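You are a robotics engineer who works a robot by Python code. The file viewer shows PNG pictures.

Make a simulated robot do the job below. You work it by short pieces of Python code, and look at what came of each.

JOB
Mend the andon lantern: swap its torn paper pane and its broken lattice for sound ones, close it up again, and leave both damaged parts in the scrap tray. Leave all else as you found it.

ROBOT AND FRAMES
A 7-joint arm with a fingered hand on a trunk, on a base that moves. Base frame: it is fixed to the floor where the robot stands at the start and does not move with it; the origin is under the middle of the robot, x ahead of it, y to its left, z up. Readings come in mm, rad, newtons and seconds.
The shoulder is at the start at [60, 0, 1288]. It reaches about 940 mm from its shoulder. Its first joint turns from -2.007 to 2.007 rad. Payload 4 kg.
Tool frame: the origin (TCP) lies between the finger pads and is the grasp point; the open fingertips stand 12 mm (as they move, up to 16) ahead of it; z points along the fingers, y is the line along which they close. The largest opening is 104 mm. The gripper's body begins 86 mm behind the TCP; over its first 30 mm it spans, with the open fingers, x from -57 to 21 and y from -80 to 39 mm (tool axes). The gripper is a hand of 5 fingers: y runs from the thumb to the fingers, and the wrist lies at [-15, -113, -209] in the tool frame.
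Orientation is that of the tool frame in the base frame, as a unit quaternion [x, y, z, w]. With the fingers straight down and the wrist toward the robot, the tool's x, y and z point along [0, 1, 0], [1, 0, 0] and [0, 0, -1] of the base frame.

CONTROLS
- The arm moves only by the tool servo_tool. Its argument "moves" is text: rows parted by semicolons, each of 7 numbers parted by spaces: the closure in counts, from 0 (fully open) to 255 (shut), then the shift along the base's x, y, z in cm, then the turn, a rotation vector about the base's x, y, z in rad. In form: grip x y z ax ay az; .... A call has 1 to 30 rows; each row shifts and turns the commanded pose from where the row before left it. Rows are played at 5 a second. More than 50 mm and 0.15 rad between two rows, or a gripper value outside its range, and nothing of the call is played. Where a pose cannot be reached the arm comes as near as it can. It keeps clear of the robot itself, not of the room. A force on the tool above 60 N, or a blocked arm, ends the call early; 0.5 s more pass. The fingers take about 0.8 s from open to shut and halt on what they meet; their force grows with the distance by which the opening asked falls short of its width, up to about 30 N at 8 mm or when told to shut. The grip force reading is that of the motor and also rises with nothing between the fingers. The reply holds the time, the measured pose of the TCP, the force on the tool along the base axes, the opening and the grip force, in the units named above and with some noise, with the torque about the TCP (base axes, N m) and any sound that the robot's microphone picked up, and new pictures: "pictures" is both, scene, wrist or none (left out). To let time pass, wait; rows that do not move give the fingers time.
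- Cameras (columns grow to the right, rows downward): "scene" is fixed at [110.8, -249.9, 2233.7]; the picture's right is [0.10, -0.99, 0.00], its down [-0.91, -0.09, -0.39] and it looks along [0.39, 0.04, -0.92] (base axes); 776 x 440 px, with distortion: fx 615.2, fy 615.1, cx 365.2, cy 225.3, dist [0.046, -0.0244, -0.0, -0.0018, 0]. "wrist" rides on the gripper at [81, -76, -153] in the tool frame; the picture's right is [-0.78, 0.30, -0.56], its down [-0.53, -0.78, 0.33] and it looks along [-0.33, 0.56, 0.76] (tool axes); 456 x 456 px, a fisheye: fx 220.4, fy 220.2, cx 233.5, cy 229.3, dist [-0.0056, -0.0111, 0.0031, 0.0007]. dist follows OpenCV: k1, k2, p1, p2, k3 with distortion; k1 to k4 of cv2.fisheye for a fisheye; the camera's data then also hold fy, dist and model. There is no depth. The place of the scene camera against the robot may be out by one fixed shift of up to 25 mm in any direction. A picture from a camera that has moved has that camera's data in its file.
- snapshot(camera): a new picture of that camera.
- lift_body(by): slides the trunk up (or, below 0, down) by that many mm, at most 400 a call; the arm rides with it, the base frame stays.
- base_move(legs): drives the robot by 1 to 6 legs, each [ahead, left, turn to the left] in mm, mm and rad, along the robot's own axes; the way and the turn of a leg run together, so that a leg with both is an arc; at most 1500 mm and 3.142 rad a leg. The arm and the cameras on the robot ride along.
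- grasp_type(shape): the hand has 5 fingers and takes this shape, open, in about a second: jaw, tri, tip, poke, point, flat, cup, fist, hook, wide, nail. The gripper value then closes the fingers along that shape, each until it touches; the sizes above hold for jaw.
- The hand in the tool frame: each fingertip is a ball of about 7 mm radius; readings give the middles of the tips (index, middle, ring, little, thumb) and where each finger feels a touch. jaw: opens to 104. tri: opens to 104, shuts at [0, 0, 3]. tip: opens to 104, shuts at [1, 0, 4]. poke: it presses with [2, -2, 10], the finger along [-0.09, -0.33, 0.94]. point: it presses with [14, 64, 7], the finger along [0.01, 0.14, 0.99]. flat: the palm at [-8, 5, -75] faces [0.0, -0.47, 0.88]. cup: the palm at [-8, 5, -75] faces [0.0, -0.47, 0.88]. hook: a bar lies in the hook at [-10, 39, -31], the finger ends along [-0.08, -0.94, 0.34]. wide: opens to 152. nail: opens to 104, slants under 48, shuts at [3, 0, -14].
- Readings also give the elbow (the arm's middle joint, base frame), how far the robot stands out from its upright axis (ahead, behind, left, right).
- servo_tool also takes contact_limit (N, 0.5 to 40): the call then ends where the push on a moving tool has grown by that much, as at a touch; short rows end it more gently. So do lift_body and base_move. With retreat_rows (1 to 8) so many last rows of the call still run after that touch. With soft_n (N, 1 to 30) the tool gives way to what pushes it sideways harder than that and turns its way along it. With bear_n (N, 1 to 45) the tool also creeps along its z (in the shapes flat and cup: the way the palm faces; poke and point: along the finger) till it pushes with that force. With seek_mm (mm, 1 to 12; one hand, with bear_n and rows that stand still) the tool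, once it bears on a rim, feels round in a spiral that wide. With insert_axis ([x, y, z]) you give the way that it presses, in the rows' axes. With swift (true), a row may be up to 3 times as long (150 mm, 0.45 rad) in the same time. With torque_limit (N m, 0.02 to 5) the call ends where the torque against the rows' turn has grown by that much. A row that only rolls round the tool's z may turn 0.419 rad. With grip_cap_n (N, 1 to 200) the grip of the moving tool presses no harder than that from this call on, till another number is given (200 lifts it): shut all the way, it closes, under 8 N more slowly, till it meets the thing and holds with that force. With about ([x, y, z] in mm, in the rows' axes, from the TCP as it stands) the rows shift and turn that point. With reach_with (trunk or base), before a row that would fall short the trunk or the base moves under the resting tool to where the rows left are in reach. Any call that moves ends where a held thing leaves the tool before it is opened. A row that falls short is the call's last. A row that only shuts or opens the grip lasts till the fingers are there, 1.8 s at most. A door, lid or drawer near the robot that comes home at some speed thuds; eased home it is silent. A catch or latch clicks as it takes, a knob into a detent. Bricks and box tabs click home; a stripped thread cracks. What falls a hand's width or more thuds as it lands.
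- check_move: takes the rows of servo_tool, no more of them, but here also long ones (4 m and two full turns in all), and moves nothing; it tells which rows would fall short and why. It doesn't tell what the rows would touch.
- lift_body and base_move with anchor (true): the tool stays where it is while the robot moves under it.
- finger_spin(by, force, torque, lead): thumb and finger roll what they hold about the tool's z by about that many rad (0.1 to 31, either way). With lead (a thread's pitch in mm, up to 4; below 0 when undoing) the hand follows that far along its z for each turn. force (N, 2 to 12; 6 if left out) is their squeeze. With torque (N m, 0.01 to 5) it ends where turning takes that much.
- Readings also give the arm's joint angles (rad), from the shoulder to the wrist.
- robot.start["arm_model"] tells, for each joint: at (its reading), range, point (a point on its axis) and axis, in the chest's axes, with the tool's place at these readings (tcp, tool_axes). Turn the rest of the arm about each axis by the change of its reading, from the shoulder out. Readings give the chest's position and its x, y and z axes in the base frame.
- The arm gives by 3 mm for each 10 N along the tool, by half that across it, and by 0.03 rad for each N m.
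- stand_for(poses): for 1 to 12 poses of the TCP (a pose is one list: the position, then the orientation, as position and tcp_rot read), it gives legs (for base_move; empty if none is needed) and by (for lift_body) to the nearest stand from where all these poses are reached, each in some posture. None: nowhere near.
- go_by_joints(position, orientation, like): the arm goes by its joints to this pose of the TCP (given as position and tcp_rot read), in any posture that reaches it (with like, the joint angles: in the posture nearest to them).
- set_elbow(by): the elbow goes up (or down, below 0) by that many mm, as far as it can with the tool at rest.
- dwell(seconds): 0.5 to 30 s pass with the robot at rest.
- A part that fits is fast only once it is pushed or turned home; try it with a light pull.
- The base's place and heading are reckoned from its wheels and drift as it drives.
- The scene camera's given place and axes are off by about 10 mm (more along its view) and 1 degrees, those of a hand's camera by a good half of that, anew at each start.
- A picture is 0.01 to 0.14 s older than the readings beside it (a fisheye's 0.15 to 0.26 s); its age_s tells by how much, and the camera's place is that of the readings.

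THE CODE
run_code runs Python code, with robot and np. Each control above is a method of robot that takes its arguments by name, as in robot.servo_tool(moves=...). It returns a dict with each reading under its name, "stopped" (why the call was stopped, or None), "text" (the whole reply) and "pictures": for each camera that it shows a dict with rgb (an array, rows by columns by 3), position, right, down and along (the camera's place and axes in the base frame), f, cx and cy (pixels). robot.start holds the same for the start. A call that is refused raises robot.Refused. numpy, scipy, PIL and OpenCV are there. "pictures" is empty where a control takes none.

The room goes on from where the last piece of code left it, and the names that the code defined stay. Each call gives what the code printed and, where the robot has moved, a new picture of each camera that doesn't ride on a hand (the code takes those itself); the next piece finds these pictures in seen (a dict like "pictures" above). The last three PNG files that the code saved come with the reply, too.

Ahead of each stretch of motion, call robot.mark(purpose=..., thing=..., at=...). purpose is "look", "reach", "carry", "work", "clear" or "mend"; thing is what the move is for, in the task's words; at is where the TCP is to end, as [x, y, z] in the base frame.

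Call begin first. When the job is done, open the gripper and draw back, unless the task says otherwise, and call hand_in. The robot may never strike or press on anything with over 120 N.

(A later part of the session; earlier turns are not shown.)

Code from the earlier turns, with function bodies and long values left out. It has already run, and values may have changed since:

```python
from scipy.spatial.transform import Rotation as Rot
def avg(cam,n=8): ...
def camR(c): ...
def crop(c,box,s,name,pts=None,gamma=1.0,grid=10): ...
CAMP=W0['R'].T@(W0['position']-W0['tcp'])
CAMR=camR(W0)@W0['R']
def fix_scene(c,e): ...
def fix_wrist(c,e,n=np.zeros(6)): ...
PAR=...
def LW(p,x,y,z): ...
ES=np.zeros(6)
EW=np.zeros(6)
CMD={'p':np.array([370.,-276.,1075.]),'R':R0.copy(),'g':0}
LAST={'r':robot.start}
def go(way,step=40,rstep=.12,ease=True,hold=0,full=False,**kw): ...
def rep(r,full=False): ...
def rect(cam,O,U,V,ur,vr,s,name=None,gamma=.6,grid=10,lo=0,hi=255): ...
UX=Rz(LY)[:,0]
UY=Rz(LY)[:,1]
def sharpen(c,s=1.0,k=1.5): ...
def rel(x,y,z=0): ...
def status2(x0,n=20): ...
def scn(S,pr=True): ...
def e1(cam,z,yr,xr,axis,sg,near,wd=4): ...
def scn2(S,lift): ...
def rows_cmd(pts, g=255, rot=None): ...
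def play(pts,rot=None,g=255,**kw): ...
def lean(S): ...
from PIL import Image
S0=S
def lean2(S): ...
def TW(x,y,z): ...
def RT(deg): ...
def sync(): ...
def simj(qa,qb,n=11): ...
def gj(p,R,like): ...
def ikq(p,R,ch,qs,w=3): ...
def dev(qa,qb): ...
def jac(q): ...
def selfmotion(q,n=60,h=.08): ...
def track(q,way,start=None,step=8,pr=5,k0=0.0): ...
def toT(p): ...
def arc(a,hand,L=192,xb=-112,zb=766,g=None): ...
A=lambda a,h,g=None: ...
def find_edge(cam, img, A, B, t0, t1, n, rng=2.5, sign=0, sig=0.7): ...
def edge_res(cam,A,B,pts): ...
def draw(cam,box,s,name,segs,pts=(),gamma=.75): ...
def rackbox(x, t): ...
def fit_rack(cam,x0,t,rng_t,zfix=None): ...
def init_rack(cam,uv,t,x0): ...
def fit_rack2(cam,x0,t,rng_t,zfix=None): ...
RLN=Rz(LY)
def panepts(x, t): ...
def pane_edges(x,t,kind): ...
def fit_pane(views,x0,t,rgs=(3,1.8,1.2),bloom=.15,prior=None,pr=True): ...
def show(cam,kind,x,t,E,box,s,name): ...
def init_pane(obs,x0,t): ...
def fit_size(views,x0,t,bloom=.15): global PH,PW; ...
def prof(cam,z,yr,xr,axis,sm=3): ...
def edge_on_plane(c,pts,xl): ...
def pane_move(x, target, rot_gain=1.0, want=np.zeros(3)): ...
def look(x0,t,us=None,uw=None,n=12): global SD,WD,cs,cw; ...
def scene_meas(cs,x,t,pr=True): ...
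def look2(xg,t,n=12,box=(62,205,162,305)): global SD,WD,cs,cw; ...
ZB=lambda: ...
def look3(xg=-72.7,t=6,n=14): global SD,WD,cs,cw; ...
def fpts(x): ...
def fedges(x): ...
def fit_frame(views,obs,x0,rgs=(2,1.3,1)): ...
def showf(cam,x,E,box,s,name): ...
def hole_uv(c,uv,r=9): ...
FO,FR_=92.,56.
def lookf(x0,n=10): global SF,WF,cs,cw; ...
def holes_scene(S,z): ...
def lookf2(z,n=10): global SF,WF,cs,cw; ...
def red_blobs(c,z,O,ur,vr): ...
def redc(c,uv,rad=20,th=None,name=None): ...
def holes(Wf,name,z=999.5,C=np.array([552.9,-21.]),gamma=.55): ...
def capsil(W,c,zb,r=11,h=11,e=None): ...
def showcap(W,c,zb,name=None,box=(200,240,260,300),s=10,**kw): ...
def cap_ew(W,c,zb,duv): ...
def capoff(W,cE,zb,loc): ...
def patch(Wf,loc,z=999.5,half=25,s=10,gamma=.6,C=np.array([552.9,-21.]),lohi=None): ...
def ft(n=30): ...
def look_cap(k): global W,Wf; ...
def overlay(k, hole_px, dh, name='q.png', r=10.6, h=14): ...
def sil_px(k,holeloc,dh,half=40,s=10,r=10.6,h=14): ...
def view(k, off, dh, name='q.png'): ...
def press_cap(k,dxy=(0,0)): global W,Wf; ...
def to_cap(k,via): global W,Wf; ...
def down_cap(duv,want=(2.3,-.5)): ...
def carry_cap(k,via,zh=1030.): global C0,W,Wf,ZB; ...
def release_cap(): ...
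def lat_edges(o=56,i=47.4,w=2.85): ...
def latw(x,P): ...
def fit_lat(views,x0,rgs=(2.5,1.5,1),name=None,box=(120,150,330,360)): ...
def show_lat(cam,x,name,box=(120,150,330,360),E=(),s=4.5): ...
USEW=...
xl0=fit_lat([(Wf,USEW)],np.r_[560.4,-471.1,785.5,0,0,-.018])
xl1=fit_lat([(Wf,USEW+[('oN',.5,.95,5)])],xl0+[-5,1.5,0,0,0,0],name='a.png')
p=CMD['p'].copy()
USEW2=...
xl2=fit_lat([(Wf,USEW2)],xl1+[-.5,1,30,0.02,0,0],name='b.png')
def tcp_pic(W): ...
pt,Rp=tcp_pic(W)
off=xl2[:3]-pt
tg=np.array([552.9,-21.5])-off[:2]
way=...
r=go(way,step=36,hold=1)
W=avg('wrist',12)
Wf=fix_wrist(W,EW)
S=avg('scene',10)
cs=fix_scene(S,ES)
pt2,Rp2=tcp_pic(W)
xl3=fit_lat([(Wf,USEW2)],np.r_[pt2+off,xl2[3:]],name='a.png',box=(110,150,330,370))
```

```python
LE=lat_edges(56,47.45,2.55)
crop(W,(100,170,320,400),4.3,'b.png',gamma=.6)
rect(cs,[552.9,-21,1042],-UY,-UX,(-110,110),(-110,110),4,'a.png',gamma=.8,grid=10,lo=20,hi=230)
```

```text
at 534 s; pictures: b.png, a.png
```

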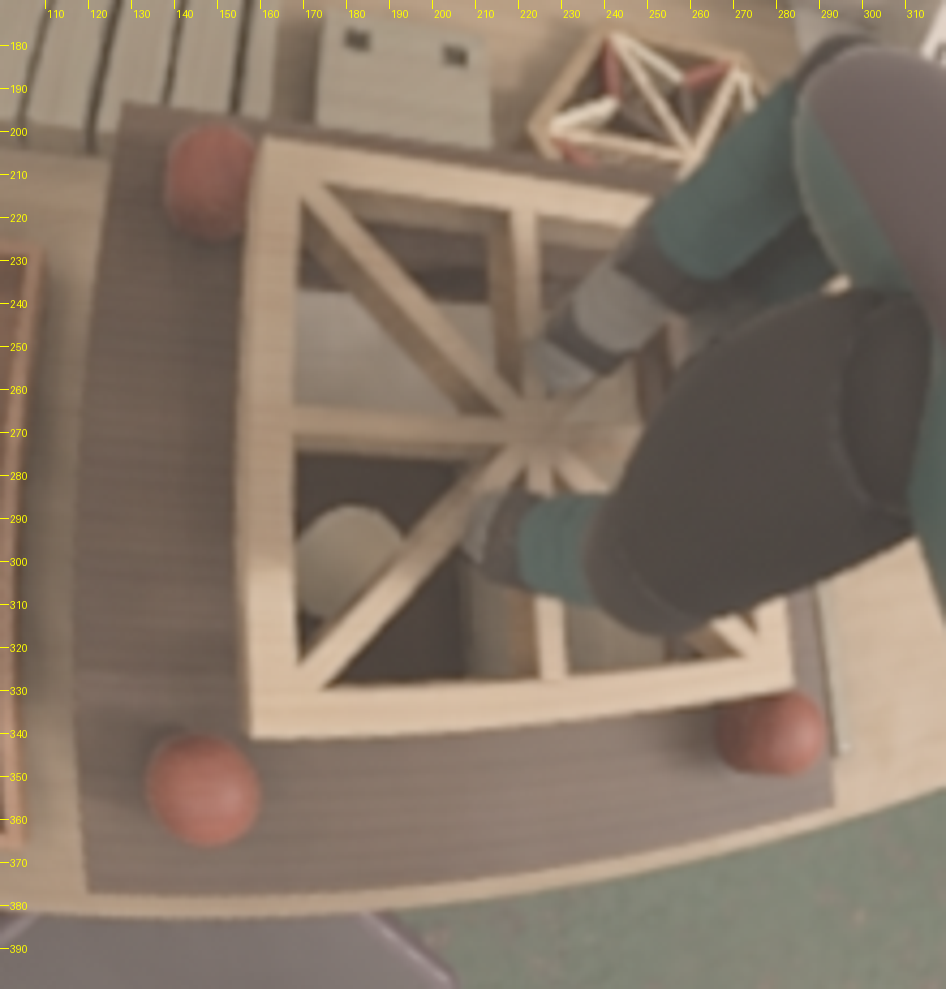

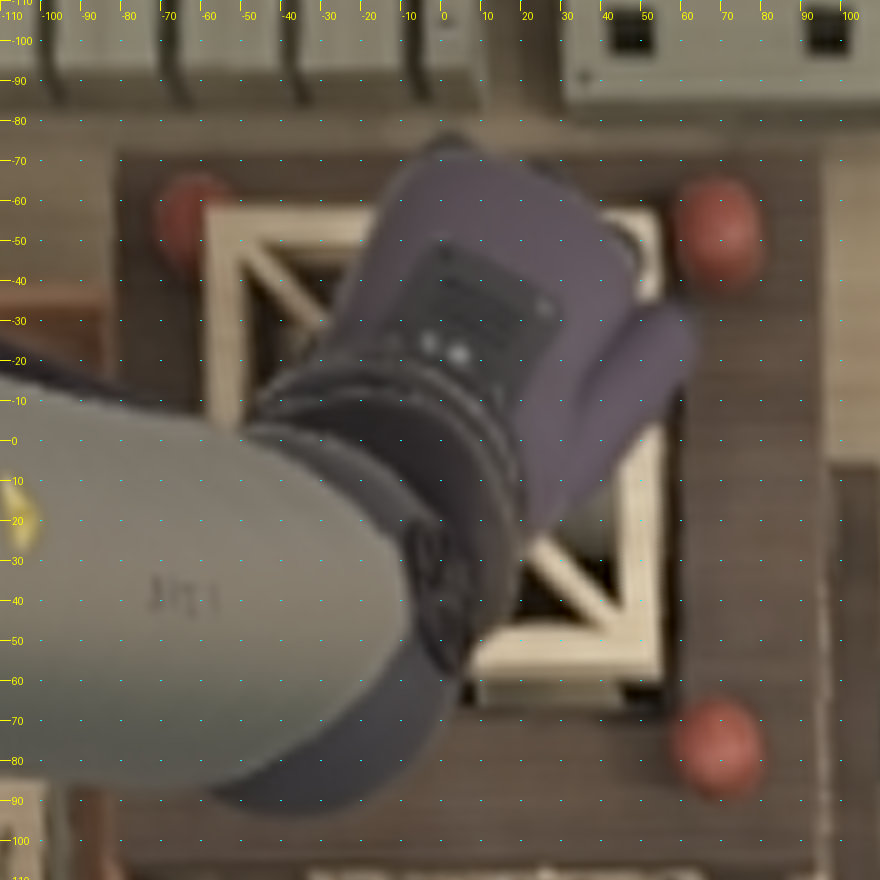

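```python
print(FO,FR_,PAR)
USEW3=[('oF',.03,.7,8),('oN',.03,.97,10),('iL1',.1,.9,4),('iL2',.1,.9,4),('iF1',.1,.9,4),('iN1',.1,.6,3),('sL+',.1,.9,4),('sL-',.1,.9,4),('sFL+',.2,.9,4),('sFL-',.2,.9,4),('sNL+',.3,.9,4),('sNL-',.4,.9,3),('sF-',.5,.9,3),('sF+',.5,.9,3),('sN+',.82,.95,2),('sN-',.85,.97,2),('oR',.02,.12,3)]
USEF=[('Lo',.03,.93,12,0),('Fo',.02,.55,8,0),('No',.03,.97,12,0),('Ro',.9,.98,3,0)]
def both(xl,xf,name='a.png'):
    xl=fit_lat([(Wf,USEW3)],xl,name=name,box=(100,170,320,400))
    xf,E=fit_frame([(Wf,USEF)],[],xf)
    Rf=RLN@Rot.from_rotvec(xf[3:]).as_matrix(); pf=LW(PAR,*xf[:3]); Rl_=Rot.from_rotvec(xl[3:]).as_matrix()@RLN
    rel=np.r_[Rf.T@(xl[:3]-pf),Rot.from_matrix(Rf.T@Rl_).as_rotvec()]
    print('lattice top centre in frame axes',rel[:3].round(2),'rot mrad',(rel[3:]*1e3).round(1))
    return xl,xf,rel
z0=999.5-LW(PAR,0,0,0)[2]
xl3,xf3,rel=both(xl3,[0,-1,z0,0,0,0])
```

```text
92.0 56.0 {'cx': np.float64(552.9403454359033), 'cy': np.float64(-20.971431255528035), 'yaw': np.float64(0.07939009878576703), 'hl': np.float64(55.719482472882085), 'zl': np.float64(1007.8683233649483), 'ht': np.float64(91.80985926828103), 'zt': np.float64(998.9036018805457), 'hc': np.float64(66.20111215638065), 'zc': np.float64(1009.8098721999428), 'hb': np.float64(92.36934193837733), 'zb0': np.float64(767.1497620834908), 'zb1': np.float64(788.7435626230479), 'hp': np.float64(53.31362596219704), 'xp': np.float64(75.16161734235659), 'zscr': np.float64(772.12637469354), 'zbar': np.float64(773.594591473284), 'zh': np.float64(781.9442814124756), 'screw1x': np.float64(589.8341213163338), 'screw1y': np.float64(-119.02646601061636), 'screw2x': np.float64(455.29185229416316), 'screw2y': np.float64(-58.76624427937309), 'screw3x': np.float64(450.41847873771275), 'screw3y': np.float64(0.17626023878840283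), 'L1nx': np.float64(456.8546165252922), 'L1ny': np.float64(-244.22318855488246), 'L1fx': np.float64(652.3614156109376), 'L1fy': np.float64(-228.4608464053975), 'S1nx': np.float64(493.0061754737106), 'S1ny': np.float64(-446.14276258987877), 'L2fx': np.float64(657.8409793803507), 'L2fy': np.float64(-298.03778585873664), 'S1fx': np.float64(618.900067917055), 'S1fy': np.float64(-436.9989877721333), 'S2fx': np.float64(624.7142651050177), 'S2fy': np.float64(-495.8680955621403), 'S2nx': np.float64(497.6404908793435), 'S2ny': np.float64(-506.19438159312347), 'hole1x': np.float64(783.9088082245902), 'hole1y': np.float64(-78.24405884695227), 'hole2x': np.float64(854.1357918734002), 'hole2y': np.float64(-72.65241223795144), 'hole3_x': np.float64(850.4246386446919), 'hole3_y': np.float64(-12.705204640987787), 'hole3_z': np.float64(779.4632210994848), 'rscrew_x': np.float64(892.3408516957948), 'rscrew_y': np.float64(46.520903025841456), 'rscrew_z': np.float64(784.7873187005406), 'hscrew_x': np.float64(868.2555546848513), 'hscrew_y': np.float64(-85.03511313680852), 'hscrew_z': np.float64(783.449233947374), 'hexC_x': np.float64(817.5049787914612), 'hexC_y': np.float64(-228.25438954933313), 'hexC_z': np.float64(786.623285405213), 'trayFL_x': np.float64(661.975208006846), 'trayFL_y': np.float64(301.5693123511905), 'trayFL_z': np.float64(769.1465339438234), 'sl3n_x': np.float64(748.8524489306263), 'sl3n_y': np.float64(232.48425123893998), 'sl3n_z': np.float64(779.443528580656), 'sl4n_x': np.float64(749.6277060380861), 'sl4n_y': np.float64(193.6731778370335), 'sl4n_z': np.float64(784.7245724813652), 'sl3f_x': np.float64(888.3091691427666), 'sl3f_y': np.float64(245.42880435097513), 'sl3f_z': np.float64(778.517851913761), 'sl4f_x': np.float64(897.04728811348), 'sl4f_y': np.float64(211.49922963186003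), 'sl4f_z': np.float64(767.8567449966497), 'sLn_x': np.float64(753.2048235336805), 'sLn_y': np.float64(273.22621613010114), 'sLn_z': np.float64(963.5223653854183), 'sLf_x': np.float64(867.7970190338351), 'sLf_y': np.float64(283.0588128960057), 'sLf_z': np.float64(963.5075986983526), 'sPf_x': np.float64(865.0817324169016), 'sPf_y': np.float64(320.8211213279856), 'sPf_z': np.float64(962.2802558696914), 'L2nx': np.float64(462.60933677454403), 'L2ny': np.float64(-313.01037537540265), 'hr': np.float64(55.80430027349874), 'odx': np.float64(0.4173406680897895), 'ody': np.float64(0.9340517371566128), 'odyaw': np.float64(-0.00017145643108071058)}
top centre [ 552.93  -20.75 1041.91] rot mrad [ 35.6 -31.2  -2.1] [('foF', 0.11), ('foN', -0.08), ('fiL1', -0.19), ('fiL2', -0.12), ('fiF1', -0.18), ('fiN1', 0.03), ('fsL+', 0.12), ('fsL-', -0.33), ('fsFL+', -0.05), ('fsFL-', 0.1), ('fsNL+', -0.32), ('fsNL-', -0.13), ('fsF-', 0.04), ('fsF+', 0.03), ('fsN+', -0.06), ('fsN-', -0.1), ('foR', -0.09)]
top centre [  -1.94   -2.55 1000.15] rot mrad [-1.5  3.1 -5.4] [('fLo', -0.0), ('fFo', 0.0), ('fNo', 0.01), ('fRo', 0.06)]
lattice top centre in frame axes [ 1.8   2.72 41.77] rot mrad [ 34.7 -36.9   3.3]
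at 534 s; pictures: a.png
```

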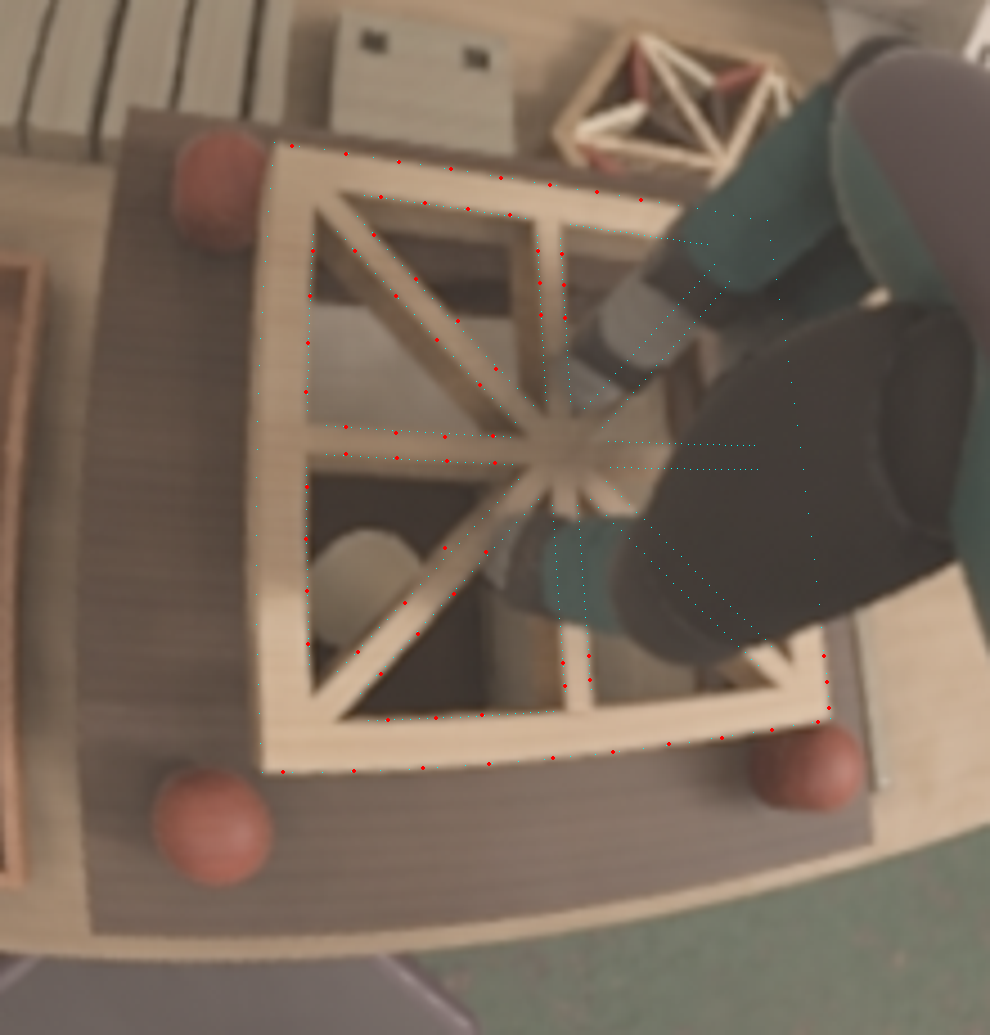

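```python
def lat_cmd(rel,want_p,want_r=np.zeros(3)):
    dR=RLN@(Rot.from_rotvec(want_r)*Rot.from_rotvec(rel[3:]).inv()).as_matrix()@RLN.T
    return CMD['p']+RLN@(np.array(want_p)-rel[:3])+(dR-np.eye(3))@(-off), dR@CMD['R']
p1,R1=lat_cmd(rel,[0,0,36],np.array([0,-.003,0])); p2,_=lat_cmd(rel,[0,0,17.5],np.array([0,-.003,0]))
pt0,Rp0=tcp_pic(W)
r=go([(p1,R1,255),(p2,R1,255)],step=5,rstep=.025,contact_limit=2.5,hold=1)
def relook(xl,xf,pt0,Rp0):
    global W,Wf,S,cs
    W=avg('wrist',12); Wf=fix_wrist(W,EW)
    pt,Rp=tcp_pic(W); dR=Rp@Rp0.T
    x0=np.r_[pt+dR@(xl[:3]-pt0),Rot.from_matrix(dR@Rot.from_rotvec(xl[3:]).as_matrix()).as_rotvec()]
    return both(x0,xf)+(pt,Rp)
xl4,xf4,rel,pt0,Rp0=relook(xl3,xf3,pt0,Rp0)
```

```text
t 535.6  pos [560.1, -27.0, 1018.3] err [ 2.88  0.04 -0.35] rerr [-4.41 -1.24  6.49] F [0.3, -0.3, -0.7] T [0.0, 0.01, 0.0] w 4.9 ff 10.1
    {'touch': [[1.2, 9.9, 4.4], None, None, None, [-0.7, -23.5, 4.1]]}
top centre [ 551.93  -23.5  1018.02] rot mrad [ 5.1 -2.2 -3.2] [('foF', 0.08), ('foN', -0.08), ('fiL1', -0.27), ('fiL2', -0.06), ('fiF1', -0.21), ('fiN1', -0.01), ('fsL+', 0.18), ('fsL-', -0.1), ('fsFL+', -0.02), ('fsFL-', -0.15), ('fsNL+', -0.37), ('fsNL-', -0.17), ('fsF-', 0.23), ('fsF+', 0.16), ('fsN+', -0.06), ('fsN-', -0.09), ('foR', -0.06)]
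top centre [ -1.31  -1.56 999.83] rot mrad [-2.4 -1.2 -4.4] [('fLo', 0.0), ('fFo', 0.06), ('fNo', 0.02), ('fRo', 0.13)]
lattice top centre in frame axes [ 0.12 -0.93 18.19] rot mrad [ 7.3 -1.4  1.1]
at 536 s; pictures: scene, a.png
```

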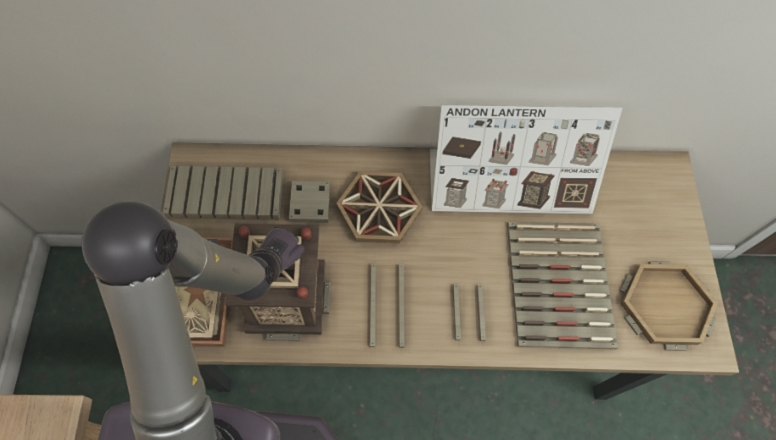

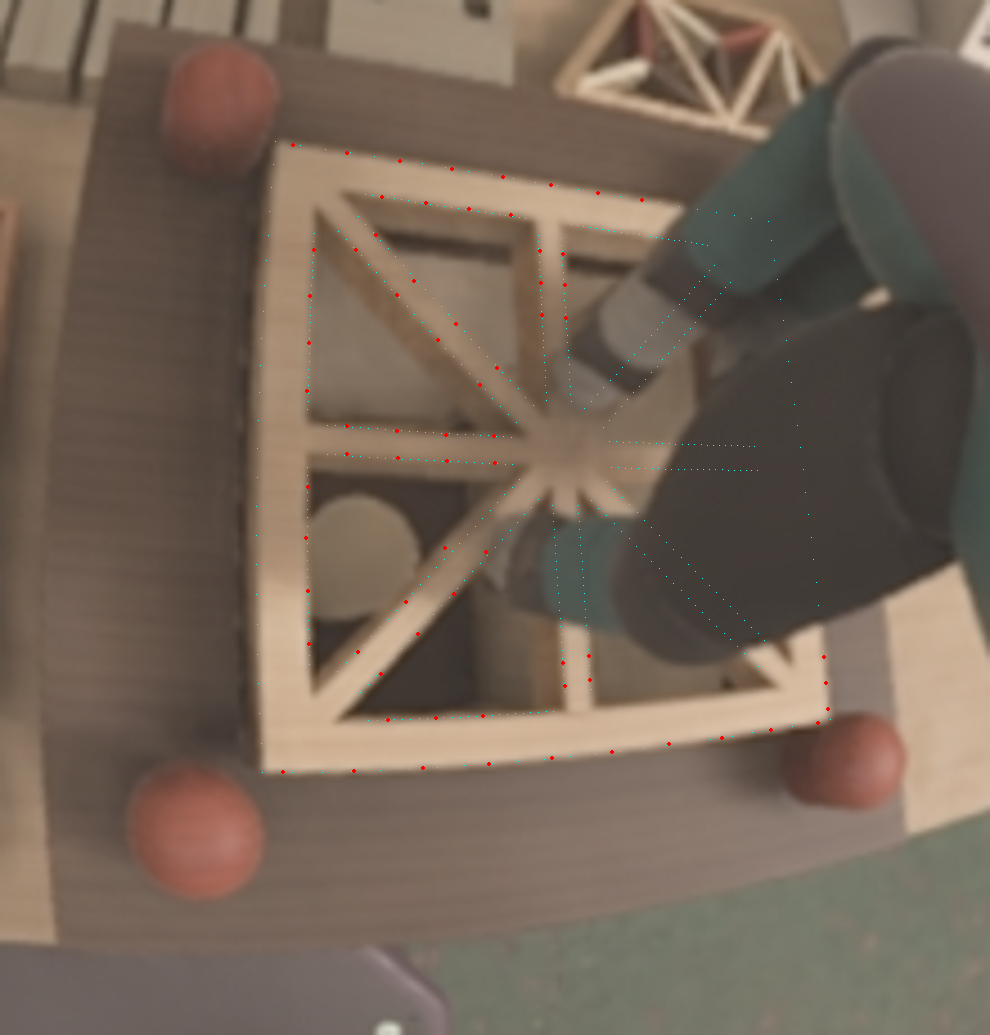

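```python
p1,R1=lat_cmd(rel,[0,0,16],np.array([0.002,-.001,0])); p2,_=lat_cmd(rel,[0,0,13.8],np.array([0.002,-.001,0]))
r=go([(p1,R1,255),(p2,R1,255)],step=2.3,rstep=.025,ease=False,contact_limit=2.5,hold=1)
xl4,xf4,rel,pt0,Rp0=relook(xl4,xf4,pt0,Rp0)
if abs(rel[:2]).max()<.5:
    p2,_=lat_cmd(rel,[0,0,6.5])
    r=go([(p2,None,255)],step=1.3,ease=False,contact_limit=2.5,hold=1)
    xl4,xf4,rel,pt0,Rp0=relook(xl4,xf4,pt0,Rp0)
```

```text
t 536.6  pos [557.7, -27.1, 1014.6] err [ 0.67 -0.97  0.33] rerr [-4.55  0.14  3.19] F [0.6, 0.2, -0.2] T [0.0, -0.01, -0.01] w 4.8 ff 9.8
    {'touch': [[1.0, 8.3, 4.0], None, None, None, [-0.4, -23.6, 3.9]]}
top centre [ 552.75  -22.92 1012.6 ] rot mrad [14.2  0.2 -8.9] [('foF', 0.08), ('foN', -0.05), ('fiL1', -0.08), ('fiL2', -0.2), ('fiF1', -0.13), ('fiN1', 0.01), ('fsL+', 0.3), ('fsL-', 0.01), ('fsFL+', -0.05), ('fsFL-', -0.16), ('fsNL+', -0.27), ('fsNL-', -0.22), ('fsF-', 0.27), ('fsF+', 0.09), ('fsN+', -0.01), ('fsN-', -0.04), ('foR', -0.09)]
top centre [ -0.24  -1.97 999.58] rot mrad [ 3.1  5.3 -5.7] [('fLo', 0.04), ('fFo', -0.03), ('fNo', -0.0), ('fRo', 0.06)]
lattice top centre in frame axes [-0.17  0.09 13.02] rot mrad [11.1 -6.2 -3.2]
t 538.6 STOP stopped in row 7: the force on the tool changed by as much as was aske pos [558.1, -26.9, 1010.6] err [ 0.88 -0.73  2.85] rerr [-4.55  0.14  3.19] F [1.2, 0.3, -0.8] T [-0.01, 0.0, -0.01] w 4.8 ff 10.0
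    {'touch': [[1.4, 8.7, 4.2], None, None, None, [-1.0, -24.1, 3.7]]}
top centre [ 553.24  -23.   1007.71] rot mrad [-1.5  3.2 -6.7] [('foF', 0.11), ('foN', -0.06), ('fiL1', -0.16), ('fiL2', -0.06), ('fiF1', -0.2), ('fiN1', 0.03), ('fsL+', 0.14), ('fsL-', 0.05), ('fsFL+', -0.04), ('fsFL-', -0.11), ('fsNL+', -0.31), ('fsNL-', -0.15), ('fsF-', 0.12), ('fsF+', 0.17), ('fsN+', -0.0), ('fsN-', -0.03), ('foR', -0.06)]
top centre [  0.3   -1.42 999.88] rot mrad [ 2.4  6.8 -4.5] [('fLo', -0.02), ('fFo', 0.01), ('fNo', 0.02), ('fRo', 0.06)]
lattice top centre in frame axes [-0.21 -0.62  7.83] rot mrad [-3.6 -3.5 -2.2]
at 539 s; pictures: scene, a.png
```

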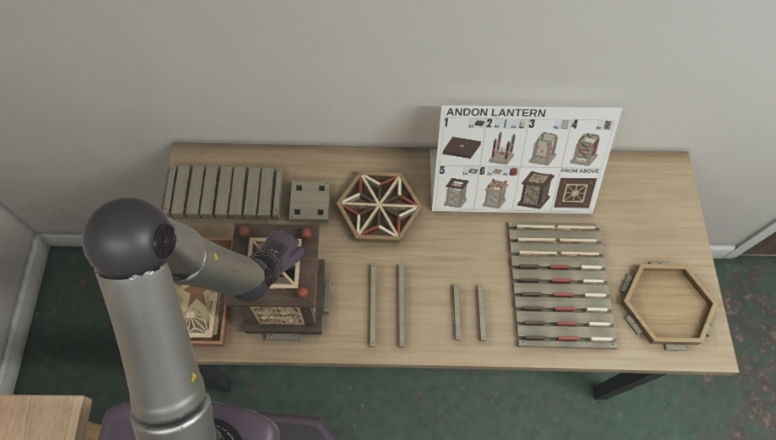

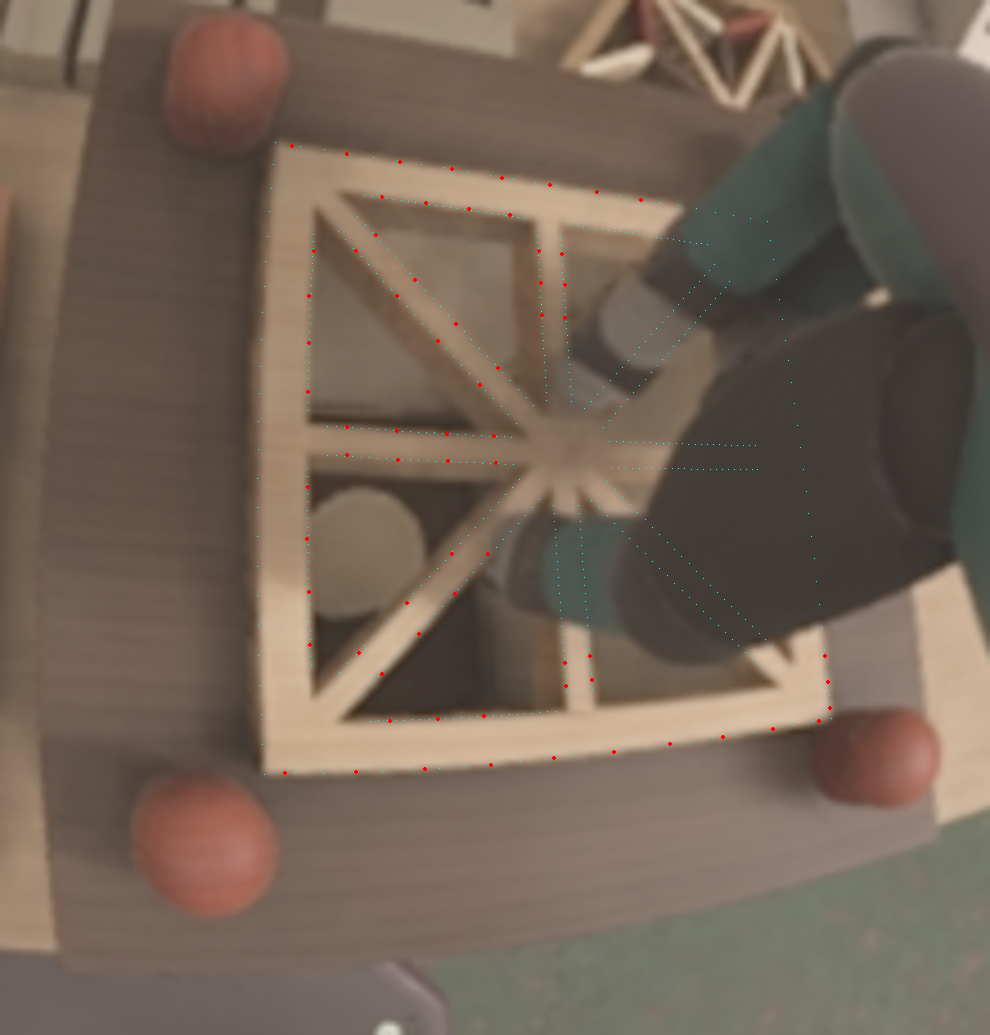

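```python
robot.mark(purpose="clear",thing="top lattice",at=[557,-26,1060])
p=CMD['p'].copy()
r=go([(p+[0,0,1],None,128)],step=5,ease=False,hold=3); print(r['fingertips'])
if not any(t is not None for t in (r.get('touch') or [])):
    r=go([(p+[0,0,16],None,128),(p+[0,0,48],None,128)],step=12,contact_limit=3,hold=1)
W=avg('wrist',12); Wf=fix_wrist(W,EW)
xl5,xf5,rel=both(xl4,xf4)
```

```text
t 540.1  pos [556.8, -26.1, 1010.5] err [-0.42  0.07  1.75] rerr [-4.55  0.14  3.19] F [-0.6, 0.1, -0.1] T [-0.04, -0.03, -0.02] w 52.3 ff 0.1
    {'mean force': [-0.04, -0.29, 0.07]}
[[0.1, 32.6, 3.9], [-9.5, -3.1, -46.9], [-24.4, -6.9, -55.3], [-36.1, -9.2, -62.6], [0.4, -35.2, 2.8]]
t 542.6  pos [557.0, -26.3, 1056.9] err [-0.22 -0.13  1.15] rerr [-4.55  0.14  3.19] F [0.4, -0.3, -0.5] T [0.0, -0.03, 0.0] w 52.2 ff 0.1
top centre [ 554.13  -23.34 1008.55] rot mrad [-14.2  -0.2  -3.7] [('foF', 0.06), ('foN', -0.05), ('fiL1', -0.05), ('fiL2', -0.05), ('fiF1', -0.2), ('fiN1', -0.15), ('fsL+', -0.78), ('fsL-', 0.38), ('fsFL+', -0.05), ('fsFL-', 0.02), ('fsNL+', -0.31), ('fsNL-', -0.06), ('fsF-', 0.18), ('fsF+', -0.26), ('fsN+', 0.67), ('fsN-', 0.18), ('foR', 1.28)]
top centre [   0.13   -2.37 1000.76] rot mrad [-6.4 -4.6 -4. ] [('fLo', -0.02), ('fFo', -0.02), ('fNo', -0.02), ('fRo', 0.08)]
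lattice top centre in frame axes [ 0.91 -0.13  7.79] rot mrad [-7.7  5.5  0.4]
at 543 s; pictures: scene, a.png
```

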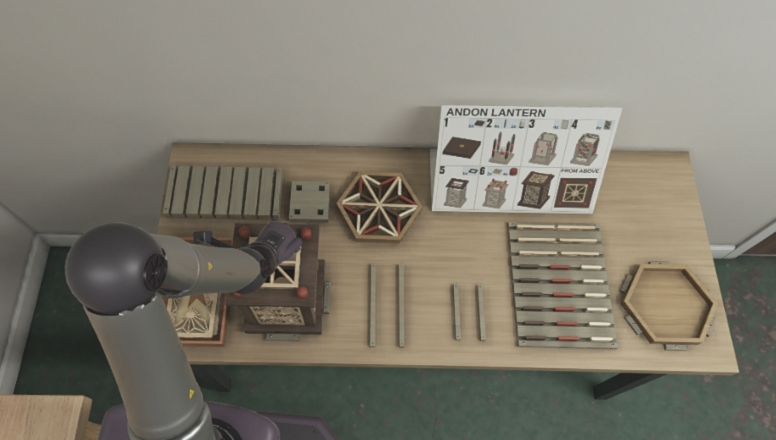

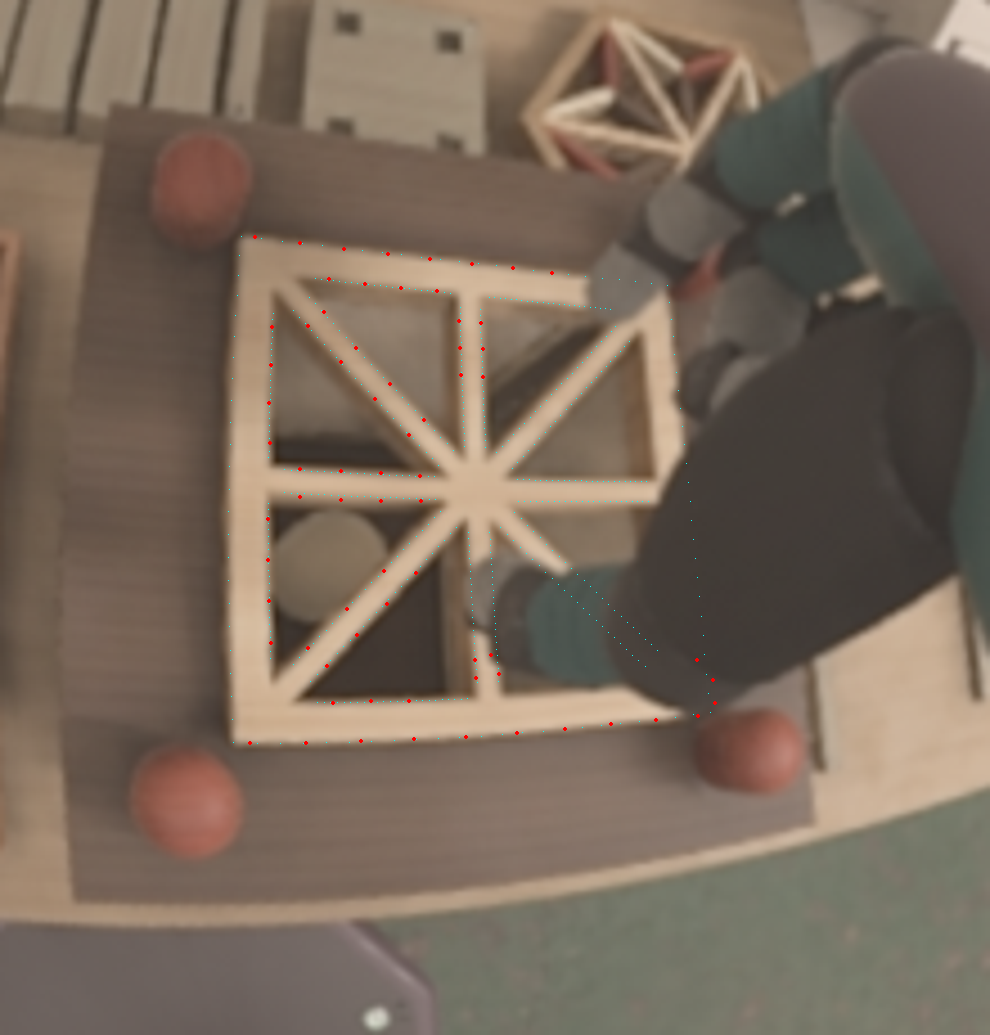

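```python
robot.mark(purpose="clear",thing="lantern",at=[470,-420,1070])
p=CMD['p'].copy()
way=[(p+[-2,-8,24],None,110),(np.array([525,-180,1095.]),None,40),(np.array([470,-420,1070.]),None,0)]
r=go(way,step=42); print(r['joint angles'],r['elbow'])
S=avg('scene',16); cs=fix_scene(S,ES); W=avg('wrist',6)
a=Image.fromarray(np.clip(S['rgb'],0,255).astype(np.uint8)).resize((1164,660),Image.BICUBIC); b=Image.fromarray(np.clip(S0['rgb'],0,255).astype(np.uint8)).resize((1164,660),Image.BICUBIC)
Image.fromarray(np.vstack([np.array(b),np.array(a)])).save('cmp.png')
crop(S,(135,205,345,360),6,'c.png',gamma=.8,grid=0)
Image.fromarray(W['rgb'].astype(np.uint8)).resize((912,912),Image.BICUBIC).save('w2.png')
```

```text
t 546.3  pos [470.8, -420.5, 1071.6] err [ 0.8 -0.5  1.6] rerr [-3.42 -1.51  3.1 ] F [-0.1, 0.3, 0.4] T [-0.03, 0.0, 0.02] w 98.5 ff 0.0
[1.136, 0.752, 0.038, 1.674, -2.1, -0.552, 1.571] [244.8, -217.7, 1542.8]
at 546 s; pictures: scene, cmp.png, c.png, w2.png
```

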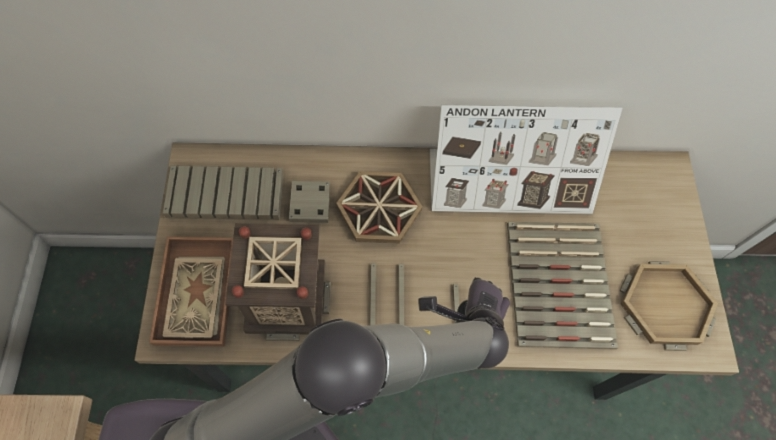

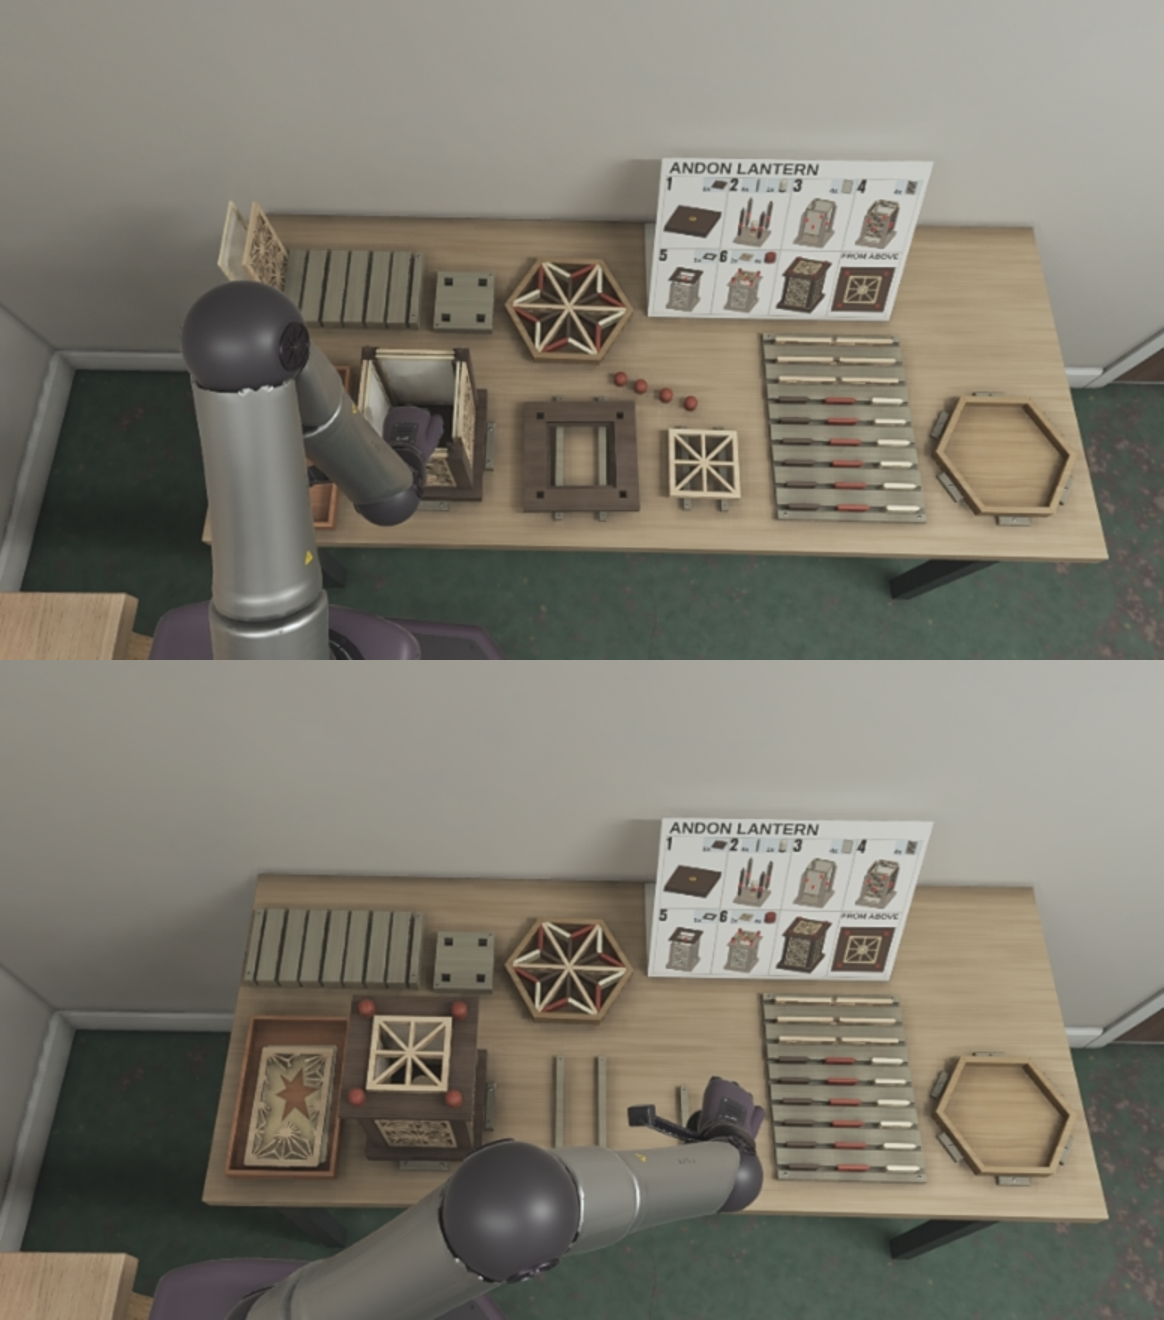

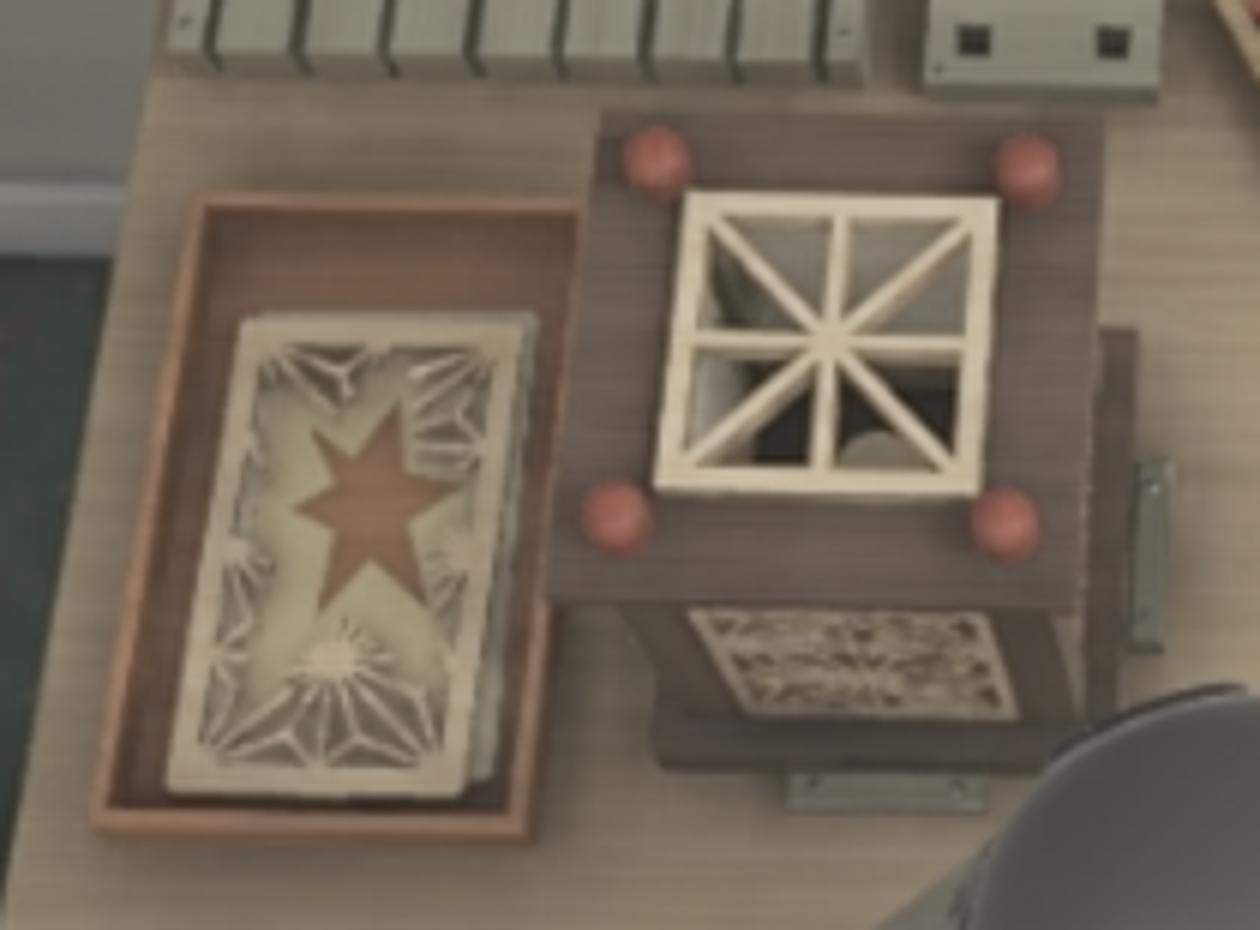

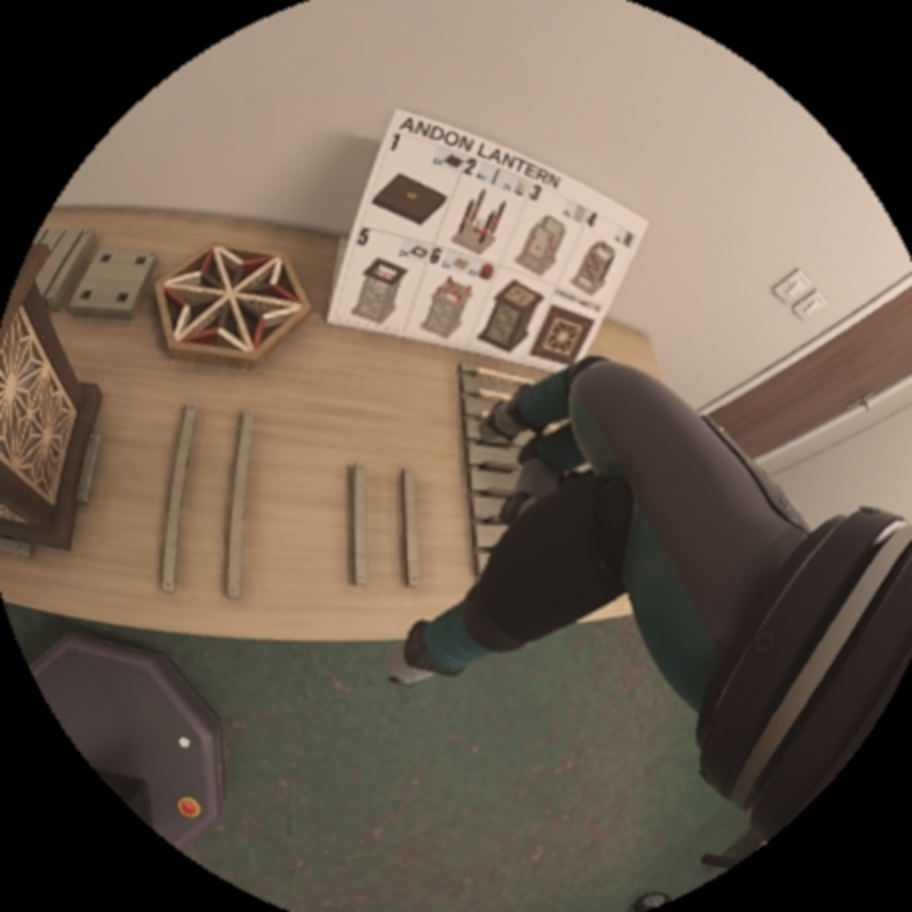

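```python
s0=robot.start['pictures']['scene']
def cr(c,box,s): return np.array(Image.fromarray(np.clip(c['rgb'],0,255).astype(np.uint8)).crop(box).resize(((box[2]-box[0])*s,(box[3]-box[1])*s),Image.BICUBIC))
Image.fromarray(np.vstack([cr(s0,(120,100,776,390),2),cr(S,(120,100,776,390),2)])).save('cmp.png')
Image.fromarray(np.hstack([cr(s0,(215,212,340,350),5),cr(S,(215,212,340,350),5)])).save('c.png')
```

```text
at 546 s; pictures: cmp.png, c.png
```

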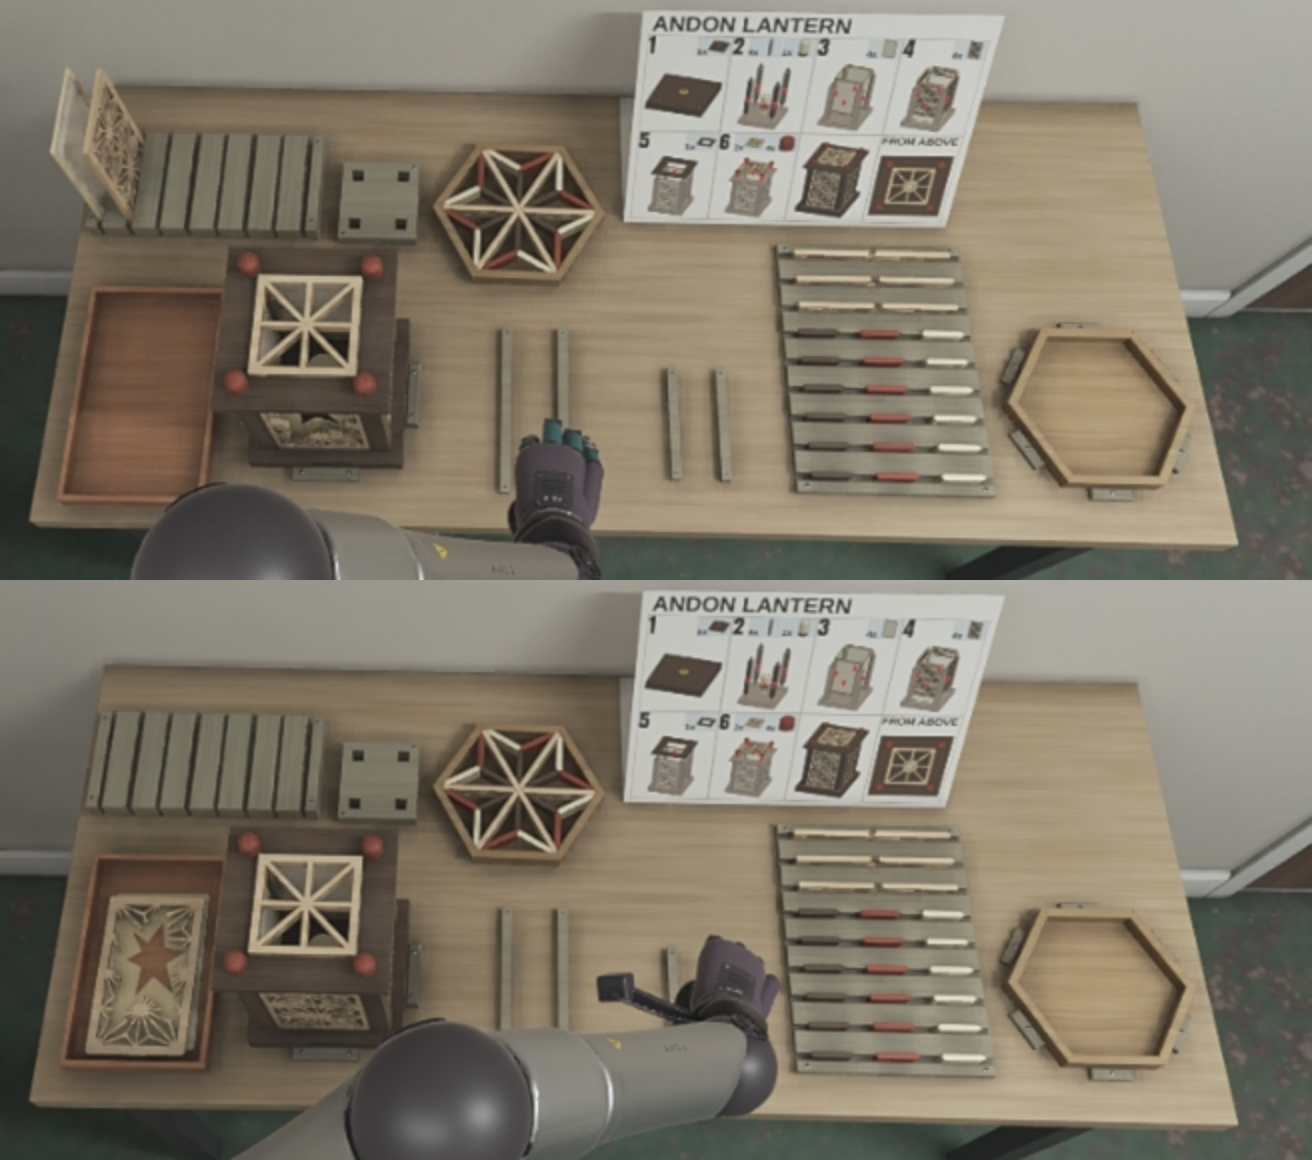

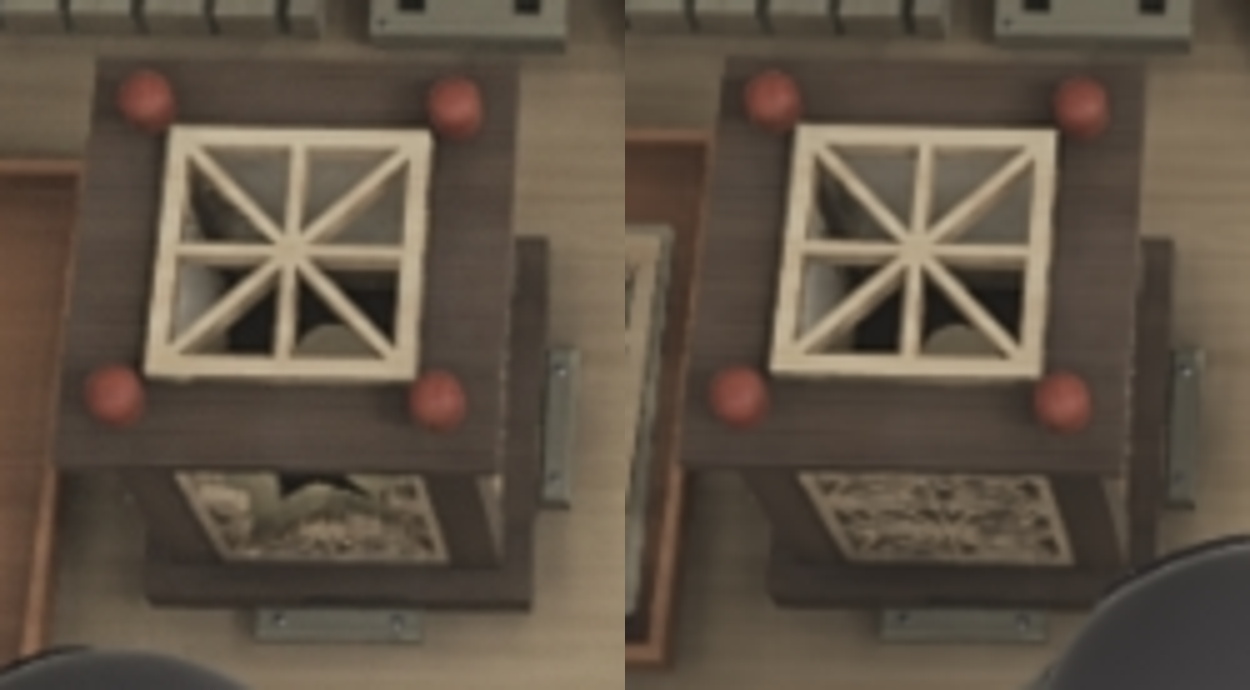

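Request:
hand_in()

```text
Handed in.
```

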